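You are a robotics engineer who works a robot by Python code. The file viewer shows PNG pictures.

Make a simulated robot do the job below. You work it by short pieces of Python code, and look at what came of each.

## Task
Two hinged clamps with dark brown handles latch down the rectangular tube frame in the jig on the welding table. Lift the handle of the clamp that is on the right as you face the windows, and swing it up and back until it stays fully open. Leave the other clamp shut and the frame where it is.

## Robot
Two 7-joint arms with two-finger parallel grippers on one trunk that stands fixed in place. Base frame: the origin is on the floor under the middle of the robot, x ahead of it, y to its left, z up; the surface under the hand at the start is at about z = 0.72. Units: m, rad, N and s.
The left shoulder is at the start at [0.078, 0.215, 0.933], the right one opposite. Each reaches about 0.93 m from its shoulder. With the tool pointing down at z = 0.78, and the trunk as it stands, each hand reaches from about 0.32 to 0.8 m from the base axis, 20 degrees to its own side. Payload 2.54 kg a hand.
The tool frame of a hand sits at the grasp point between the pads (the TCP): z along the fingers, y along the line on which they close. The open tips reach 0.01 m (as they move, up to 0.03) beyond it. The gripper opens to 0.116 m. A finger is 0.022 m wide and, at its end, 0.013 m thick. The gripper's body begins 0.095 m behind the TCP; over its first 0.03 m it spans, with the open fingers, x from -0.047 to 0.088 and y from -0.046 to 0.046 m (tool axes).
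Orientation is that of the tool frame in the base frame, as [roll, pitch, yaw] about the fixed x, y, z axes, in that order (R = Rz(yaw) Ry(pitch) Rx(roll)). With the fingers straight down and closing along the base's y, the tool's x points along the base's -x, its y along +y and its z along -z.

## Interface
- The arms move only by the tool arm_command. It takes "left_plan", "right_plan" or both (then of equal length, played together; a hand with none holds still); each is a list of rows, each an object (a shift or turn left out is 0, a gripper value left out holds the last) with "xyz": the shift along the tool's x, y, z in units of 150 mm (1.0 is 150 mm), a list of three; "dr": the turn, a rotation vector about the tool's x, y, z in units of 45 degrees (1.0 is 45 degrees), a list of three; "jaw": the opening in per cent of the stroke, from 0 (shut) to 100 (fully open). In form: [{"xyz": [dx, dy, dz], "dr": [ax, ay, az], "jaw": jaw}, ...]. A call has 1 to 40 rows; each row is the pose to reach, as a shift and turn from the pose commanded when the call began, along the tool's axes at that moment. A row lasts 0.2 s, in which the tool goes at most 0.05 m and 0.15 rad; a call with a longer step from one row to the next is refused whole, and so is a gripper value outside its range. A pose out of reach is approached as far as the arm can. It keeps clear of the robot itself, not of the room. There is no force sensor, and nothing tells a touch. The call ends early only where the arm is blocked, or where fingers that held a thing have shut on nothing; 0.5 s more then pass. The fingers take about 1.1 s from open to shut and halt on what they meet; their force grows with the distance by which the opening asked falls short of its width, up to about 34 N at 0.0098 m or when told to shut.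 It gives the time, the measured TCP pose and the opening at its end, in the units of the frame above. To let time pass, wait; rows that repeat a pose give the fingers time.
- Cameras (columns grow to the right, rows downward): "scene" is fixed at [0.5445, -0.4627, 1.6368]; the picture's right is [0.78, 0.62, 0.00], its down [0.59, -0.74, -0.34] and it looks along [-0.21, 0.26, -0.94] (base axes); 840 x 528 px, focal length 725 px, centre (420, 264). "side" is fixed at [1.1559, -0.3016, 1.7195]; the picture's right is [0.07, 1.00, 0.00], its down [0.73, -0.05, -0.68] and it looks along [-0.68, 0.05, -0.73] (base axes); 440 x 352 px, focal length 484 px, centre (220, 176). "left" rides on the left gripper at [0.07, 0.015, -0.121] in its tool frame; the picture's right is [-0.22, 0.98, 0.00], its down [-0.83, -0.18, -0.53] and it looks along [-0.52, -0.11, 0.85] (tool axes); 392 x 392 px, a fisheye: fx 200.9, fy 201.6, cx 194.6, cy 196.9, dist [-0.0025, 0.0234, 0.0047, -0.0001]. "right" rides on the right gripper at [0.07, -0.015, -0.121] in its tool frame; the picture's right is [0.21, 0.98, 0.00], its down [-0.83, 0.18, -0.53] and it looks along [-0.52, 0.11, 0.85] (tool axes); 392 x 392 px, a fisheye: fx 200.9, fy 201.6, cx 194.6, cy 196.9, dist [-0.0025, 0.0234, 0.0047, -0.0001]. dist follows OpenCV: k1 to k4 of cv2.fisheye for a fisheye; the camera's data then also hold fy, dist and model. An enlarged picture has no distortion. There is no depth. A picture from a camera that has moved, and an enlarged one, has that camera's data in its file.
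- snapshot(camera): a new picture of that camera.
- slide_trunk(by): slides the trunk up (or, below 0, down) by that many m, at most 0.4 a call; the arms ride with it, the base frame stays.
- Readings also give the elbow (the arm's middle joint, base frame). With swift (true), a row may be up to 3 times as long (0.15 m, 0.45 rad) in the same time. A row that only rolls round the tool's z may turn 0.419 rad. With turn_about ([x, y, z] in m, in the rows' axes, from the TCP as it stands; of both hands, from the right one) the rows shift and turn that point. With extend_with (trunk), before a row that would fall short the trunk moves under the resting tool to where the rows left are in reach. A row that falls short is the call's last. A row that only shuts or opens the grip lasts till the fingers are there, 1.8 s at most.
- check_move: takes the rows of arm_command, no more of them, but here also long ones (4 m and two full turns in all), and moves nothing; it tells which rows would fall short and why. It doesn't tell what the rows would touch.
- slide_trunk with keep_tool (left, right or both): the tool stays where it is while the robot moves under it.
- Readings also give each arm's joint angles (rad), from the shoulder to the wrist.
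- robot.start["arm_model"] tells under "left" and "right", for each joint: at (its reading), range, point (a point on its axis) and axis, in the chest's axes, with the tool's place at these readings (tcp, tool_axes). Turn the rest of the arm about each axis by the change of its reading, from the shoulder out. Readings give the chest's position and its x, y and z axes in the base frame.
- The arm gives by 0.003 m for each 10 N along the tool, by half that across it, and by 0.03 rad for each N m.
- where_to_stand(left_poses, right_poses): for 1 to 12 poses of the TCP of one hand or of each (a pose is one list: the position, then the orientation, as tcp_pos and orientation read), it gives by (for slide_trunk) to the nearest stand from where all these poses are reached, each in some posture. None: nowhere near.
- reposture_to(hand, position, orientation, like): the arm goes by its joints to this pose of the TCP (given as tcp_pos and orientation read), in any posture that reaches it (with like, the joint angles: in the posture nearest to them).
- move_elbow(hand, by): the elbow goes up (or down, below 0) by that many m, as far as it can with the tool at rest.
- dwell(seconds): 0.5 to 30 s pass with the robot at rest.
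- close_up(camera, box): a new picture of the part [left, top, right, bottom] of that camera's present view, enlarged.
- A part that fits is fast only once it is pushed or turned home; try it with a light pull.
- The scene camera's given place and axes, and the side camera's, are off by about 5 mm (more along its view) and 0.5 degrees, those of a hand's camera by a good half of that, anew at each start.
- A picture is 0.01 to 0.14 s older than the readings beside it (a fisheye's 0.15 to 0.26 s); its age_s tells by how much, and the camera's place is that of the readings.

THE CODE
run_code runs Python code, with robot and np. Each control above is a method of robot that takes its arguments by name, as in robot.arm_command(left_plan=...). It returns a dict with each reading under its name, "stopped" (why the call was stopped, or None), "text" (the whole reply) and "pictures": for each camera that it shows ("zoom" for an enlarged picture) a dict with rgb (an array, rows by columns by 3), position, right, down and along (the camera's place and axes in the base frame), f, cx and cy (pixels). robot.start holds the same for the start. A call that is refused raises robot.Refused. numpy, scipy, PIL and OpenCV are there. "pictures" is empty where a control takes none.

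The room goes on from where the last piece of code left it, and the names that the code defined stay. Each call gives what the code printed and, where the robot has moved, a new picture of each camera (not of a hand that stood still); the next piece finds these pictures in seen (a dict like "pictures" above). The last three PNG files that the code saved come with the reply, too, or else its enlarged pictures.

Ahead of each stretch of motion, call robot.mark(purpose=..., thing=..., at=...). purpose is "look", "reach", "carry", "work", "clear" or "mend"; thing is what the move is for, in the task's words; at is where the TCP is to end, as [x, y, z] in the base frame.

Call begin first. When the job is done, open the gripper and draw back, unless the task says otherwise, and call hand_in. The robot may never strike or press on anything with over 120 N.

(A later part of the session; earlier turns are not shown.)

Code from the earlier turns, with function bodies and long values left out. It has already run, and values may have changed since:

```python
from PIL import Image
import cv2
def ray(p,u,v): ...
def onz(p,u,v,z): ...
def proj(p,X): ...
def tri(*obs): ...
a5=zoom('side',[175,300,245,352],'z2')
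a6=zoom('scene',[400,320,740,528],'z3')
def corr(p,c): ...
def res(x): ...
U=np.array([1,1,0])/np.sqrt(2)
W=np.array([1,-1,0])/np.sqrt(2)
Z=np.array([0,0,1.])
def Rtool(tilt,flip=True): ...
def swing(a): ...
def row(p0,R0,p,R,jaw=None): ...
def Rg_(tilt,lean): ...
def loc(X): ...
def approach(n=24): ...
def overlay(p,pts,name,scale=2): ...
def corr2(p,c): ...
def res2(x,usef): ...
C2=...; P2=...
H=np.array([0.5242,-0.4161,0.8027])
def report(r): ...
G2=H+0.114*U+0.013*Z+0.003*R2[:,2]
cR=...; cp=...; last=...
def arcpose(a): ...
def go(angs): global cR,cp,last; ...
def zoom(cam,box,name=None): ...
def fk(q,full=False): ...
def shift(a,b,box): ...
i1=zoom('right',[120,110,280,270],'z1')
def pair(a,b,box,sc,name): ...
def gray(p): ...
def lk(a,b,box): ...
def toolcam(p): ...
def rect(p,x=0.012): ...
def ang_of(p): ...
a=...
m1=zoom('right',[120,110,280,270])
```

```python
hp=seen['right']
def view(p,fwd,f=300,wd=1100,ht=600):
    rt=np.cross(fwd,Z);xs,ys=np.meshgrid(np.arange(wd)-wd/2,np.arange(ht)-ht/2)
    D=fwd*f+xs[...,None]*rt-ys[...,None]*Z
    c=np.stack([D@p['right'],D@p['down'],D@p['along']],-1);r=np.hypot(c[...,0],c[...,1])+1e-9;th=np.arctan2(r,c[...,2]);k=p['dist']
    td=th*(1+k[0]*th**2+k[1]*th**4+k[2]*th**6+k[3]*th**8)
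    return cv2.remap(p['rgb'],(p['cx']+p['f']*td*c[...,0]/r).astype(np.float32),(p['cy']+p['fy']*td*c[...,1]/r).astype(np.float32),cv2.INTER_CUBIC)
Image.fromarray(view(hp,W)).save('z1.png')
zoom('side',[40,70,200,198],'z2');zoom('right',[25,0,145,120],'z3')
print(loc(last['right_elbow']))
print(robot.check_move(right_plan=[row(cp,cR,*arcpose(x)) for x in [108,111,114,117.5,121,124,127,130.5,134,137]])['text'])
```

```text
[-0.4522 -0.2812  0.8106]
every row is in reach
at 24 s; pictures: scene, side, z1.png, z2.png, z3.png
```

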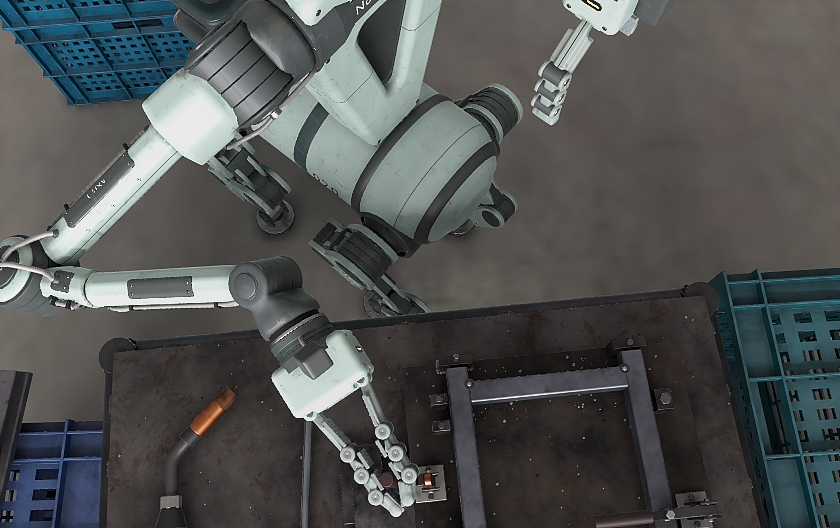

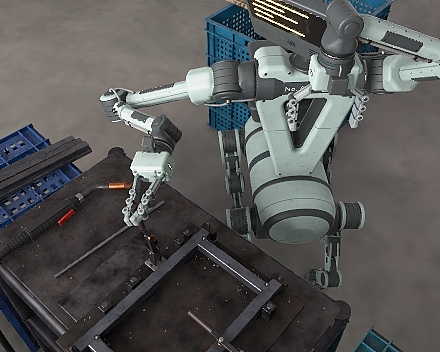

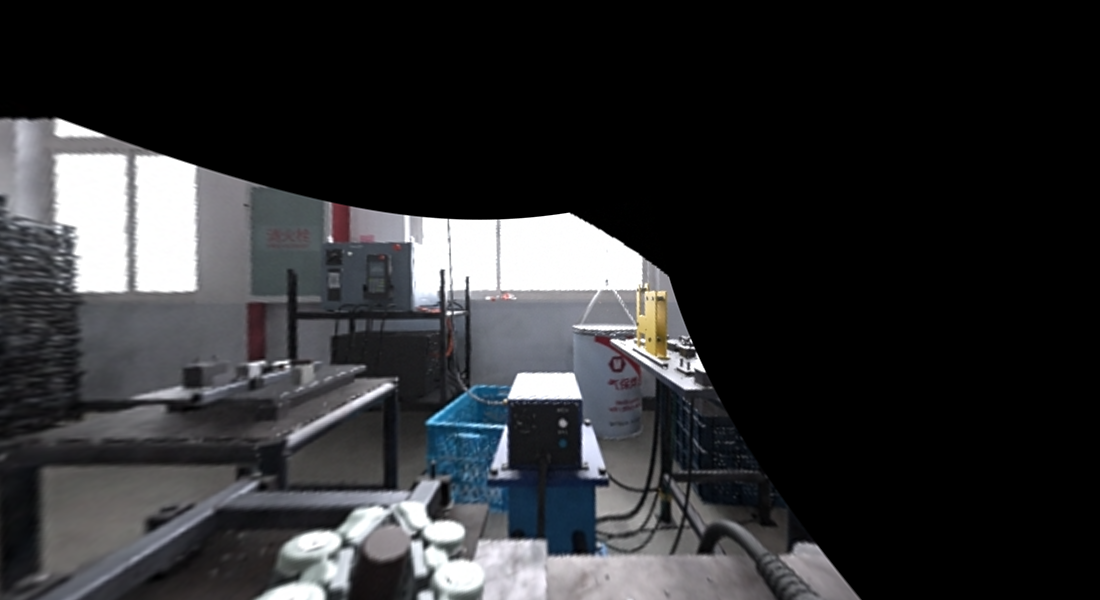

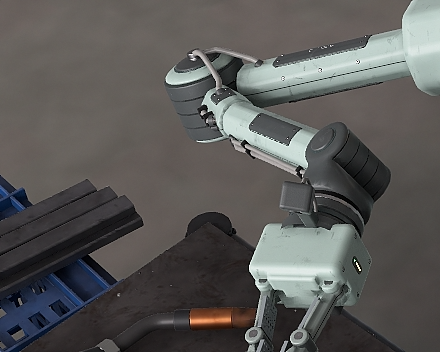

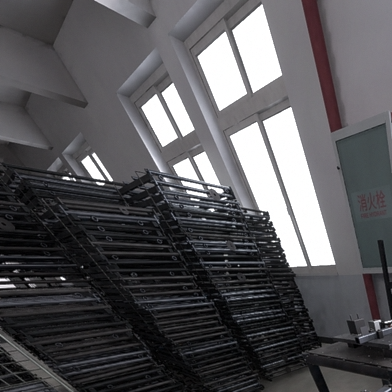

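```python
while a<123:
    go([a+3.25,a+6.5]);a+=6.5
    am=ang_of(last['right_tcp_pos']);el=loc(last['right_elbow']);print('>>> cmd',a,'meas',am,last['chest axes'],el)
    if last['stopped'] or a-am>1.6 or (el[2]<0.79 and el[1]>-0.28) or el[2]<0.73 or last['right_finger_gap']>0.0155: break
m1=zoom('right',[120,110,280,270]);m3=zoom('side',[100,200,195,276],'z3');m2=zoom('scene',[300,400,500,528],'z2')
Image.fromarray(np.hstack([rect(i1),rect(m1)])).save('z1.png')
```

```text
time_s: 25.0
right_tcp_pos: [0.4968, -0.4491, 0.9071]
right_orientation: [-1.852, -1.249, -1.592]
right_finger_gap: 0.0133
right_joint angles: [-0.628, 1.042, 0.846, 2.501, -2.84, 0.949, 1.283]
right_elbow: [-0.0067, -0.525, 0.7914]
right joints allow a turn about the tool's z of: [3.491, -4.363]
stopped None err tool mm [ 0.8951 -7.88    5.0876] rot [ 0.003   0.007  -0.0225] gap 0.0133
>>> cmd 111.0 meas 106.31163316373483 [[1.0, 0.0, -0.0017], [0.0, 1.0, -0.0016], [0.0017, 0.0016, 1.0]] [-0.4524 -0.2984  0.7914]
at 25 s; pictures: scene, right, side, z3.png, z2.png, z1.png
```

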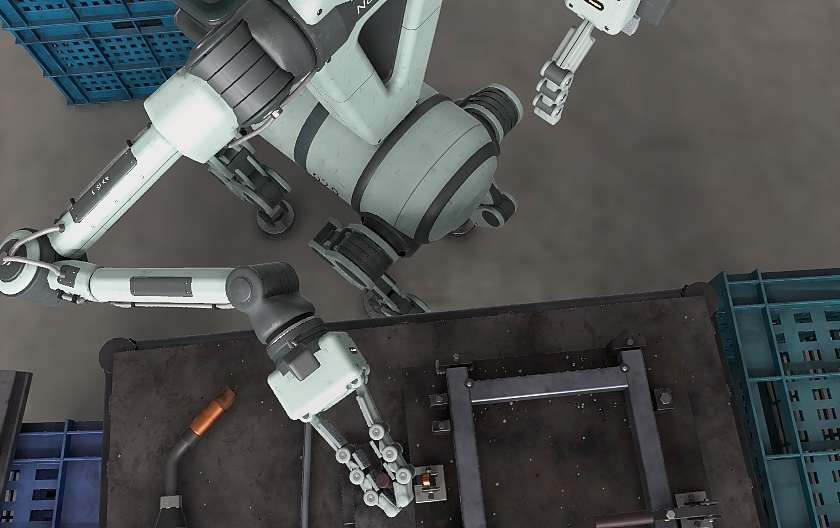

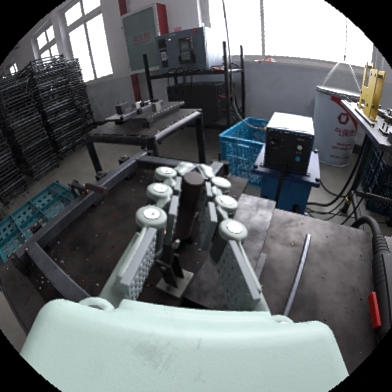

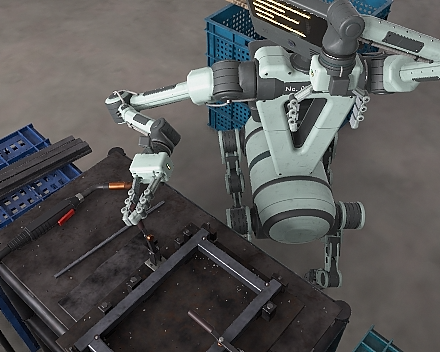

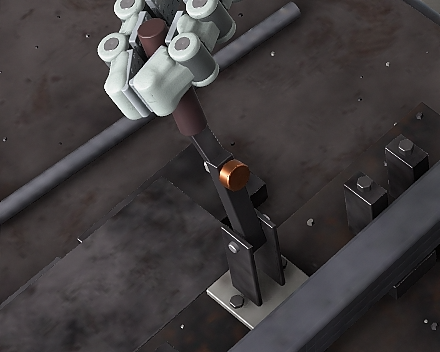

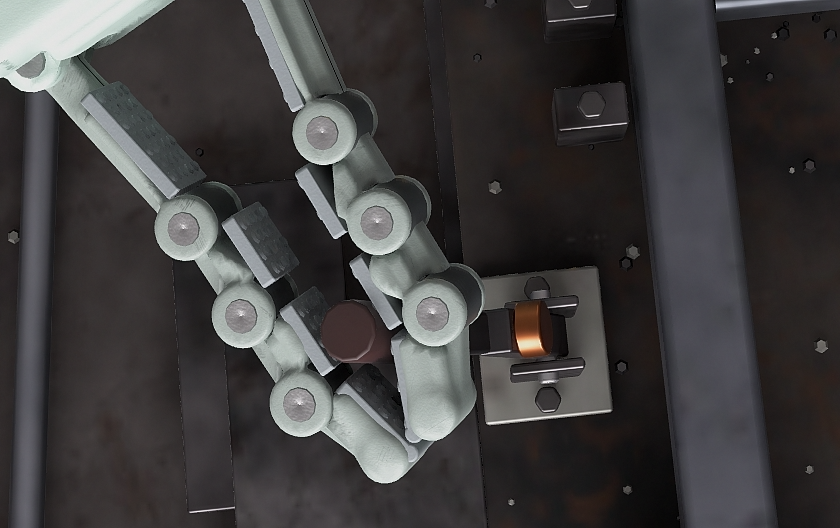

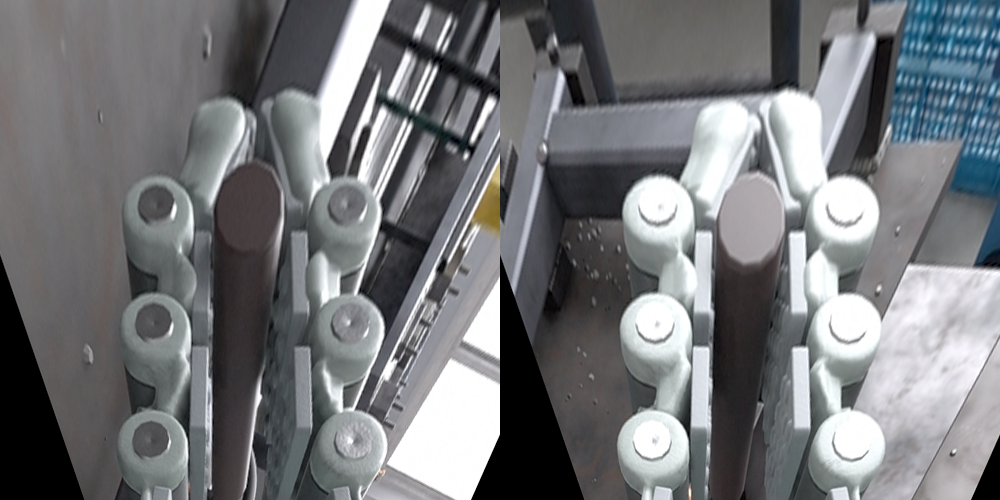

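```python
X,r=tri((corr2(m2,C2[0]),348,332),(corr2(m3,C2[1]),153,30))
d=X-H;d0=P2['h1']-H
print(X,r,np.hypot(d@U,d[2]),np.degrees(np.arctan2(d[2],d@U)-np.arctan2(d0[2],d0@U)))
Hc=(P2['pinN']+P2['pinF'])/2
for x in [104,105,106,107,108]: print(x,proj(corr2(m2,C2[0]),Hc+swing(x)@(P2['h1']-Hc)),proj(corr2(m3,C2[1]),Hc+swing(x)@(P2['h1']-Hc)))
pr,Rr=arcpose(106.5)
pts=[(*arcpose(108.5),0),(pr,Rr,0),(pr,Rr,55)]
for s in [0.1,0.3,0.55,0.8,0.95,1]:
    pts.append((pr+s*(0.09*Rr[:,0]+0.02*Z),Rr,55))
print(Rr,pts[-1][0]);print(robot.check_move(right_plan=[row(cp,cR,*p) for p in pts])['text'])
```

```text
[ 0.4912 -0.4493  0.9217] [0.0009 0.0009] 0.12785856657756425 105.18958057240785
104 [358.2148 325.9199] [153.2521  27.3171]
105 [349.0964 327.1043] [150.3602  26.0658]
106 [340.0661 328.2897] [147.5089  24.8853]
107 [331.1278 329.4754] [144.6992  23.7757]
108 [322.2852 330.6609] [141.9318  22.737 ]
[[ 0.046  -0.3156  0.9478]
 [-0.2857 -0.9133 -0.2903]
 [ 0.9572 -0.2574 -0.1322]] [ 0.4995 -0.4744  1.0141]
every row is in reach
at 25 s; pictures: scene, side
```

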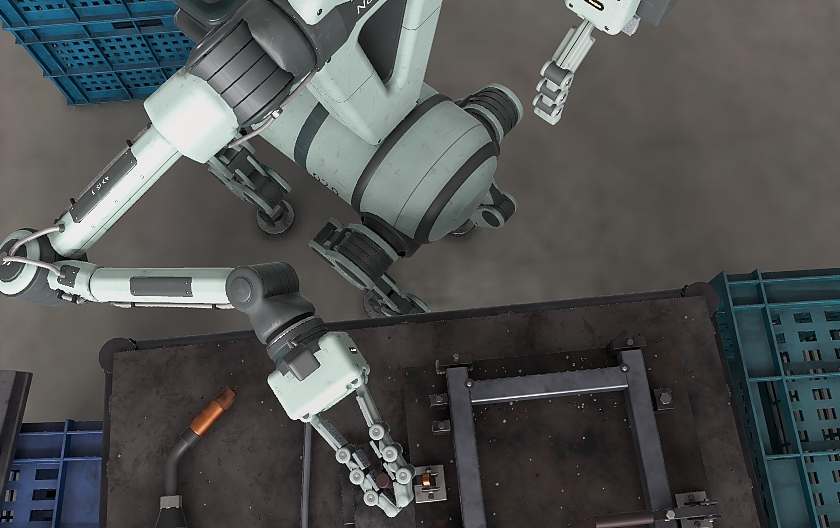

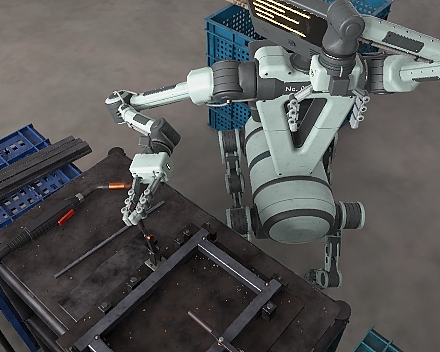

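```python
pts=[(*arcpose(108.5),0),(pr,Rr,0),(pr,Rr,55)]
for s in [0.08,0.25,0.5,0.75,0.92,1]:
    pts.append((pr+s*(0.09*Rr[:,0]+0.04*Z),Rr,55+45*s))
rows=[row(cp,cR,*p) for p in pts]
ck=robot.check_move(right_plan=rows)['text'];print(ck)
if ck.startswith('every'):
    robot.mark(purpose='clear',thing='handle of the right clamp',at=list(map(float,pts[-1][0])))
    last=robot.arm_command(right_plan=rows);print(last['text']);cp,cR=pts[-1][:2];report(last)
    n3=zoom('side',[100,200,195,276],'z1');n2=zoom('scene',[300,400,500,528],'z2');n6=zoom('scene',[400,320,740,528],'z3');n5=zoom('side',[175,300,245,352])
    print('lever pad shift px',lk(m2,n2,(505,295,560,365)),lk(m3,n3,(215,158,255,195)))
    print('other clamp',lk(a5,n5,(70,72,125,130)),'frame',lk(a6,n6,(157,157,187,187)),lk(a6,n6,(540,118,570,148)))
```

```text
every row is in reach
time_s: 28.1
left_tcp_pos: [0.4042, -0.0438, 1.0576]
left_orientation: [3.141, 0.0, -3.139]
left_finger_gap: 0.1161
left_joint angles: [2.222, 0.185, -1.318, 1.412, -0.941, 1.979, -1.693]
left_elbow: [0.3522, 0.2607, 1.1488]
right_tcp_pos: [0.4997, -0.4738, 1.0335]
right_orientation: [-2.065, -1.274, -1.39]
right_finger_gap: 0.1156
right_joint angles: [-0.506, 1.3, 1.169, 2.339, -2.33, 1.171, 1.059]
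right_elbow: [0.0502, -0.5556, 0.8639]
right joints allow a turn about the tool's z of: [2.967, -4.189]
trunk travel left (down, up): [-0.169, 0.12]
chest position: [0.0486, 0.0005, 0.9319]
chest axes: [[1.0, 0.0, 0.0], [0.0, 1.0, 0.0], [0.0, 0.0, 1.0]]
stopped None err tool mm [-0.7005 -0.4645  0.1131] rot [ 0.0004 -0.0069  0.    ] gap 0.1156
lever pad shift px [-0.264  0.281] [-0.012 -0.049]
other clamp [ 0.001 -0.008] frame [0.046 0.014] [0.007 0.005]
at 28 s; pictures: scene, right, side, z1.png, z2.png, z3.png
```

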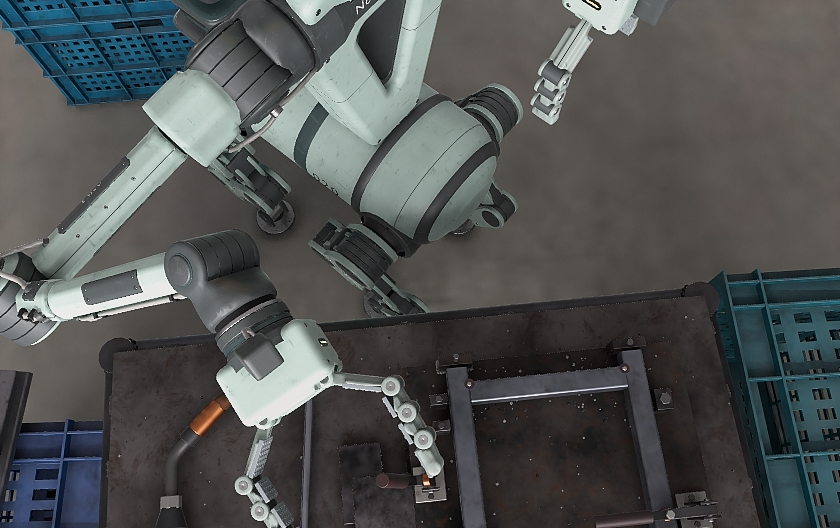

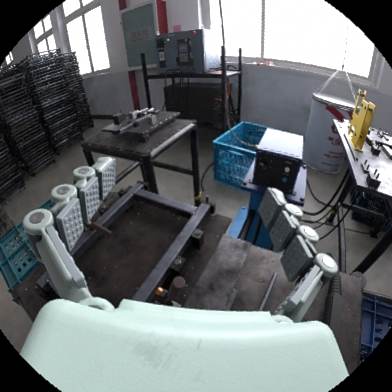

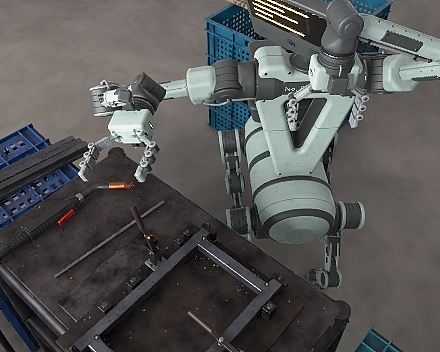

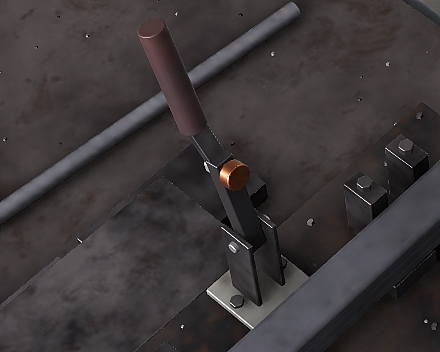

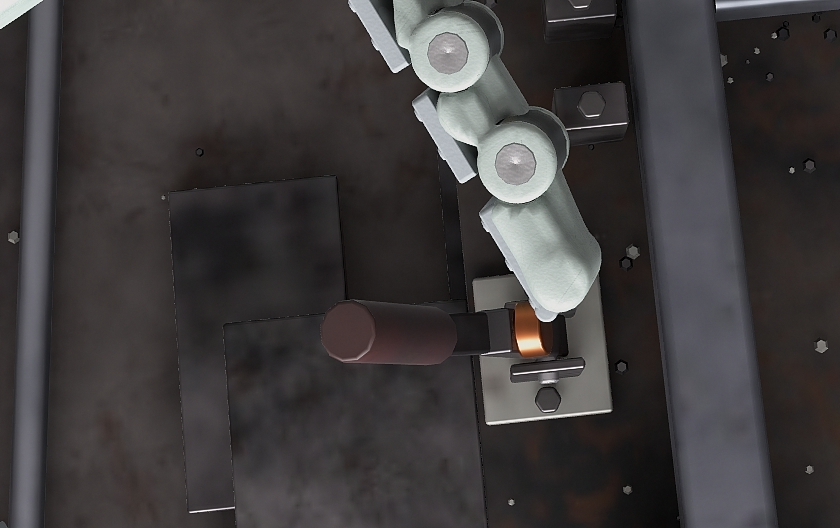

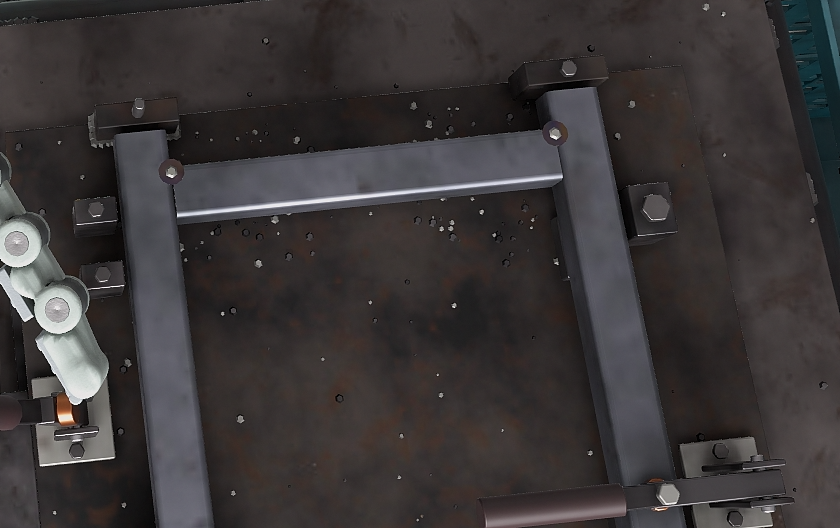

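Request:
hand_in()

```text
Handed in.
```

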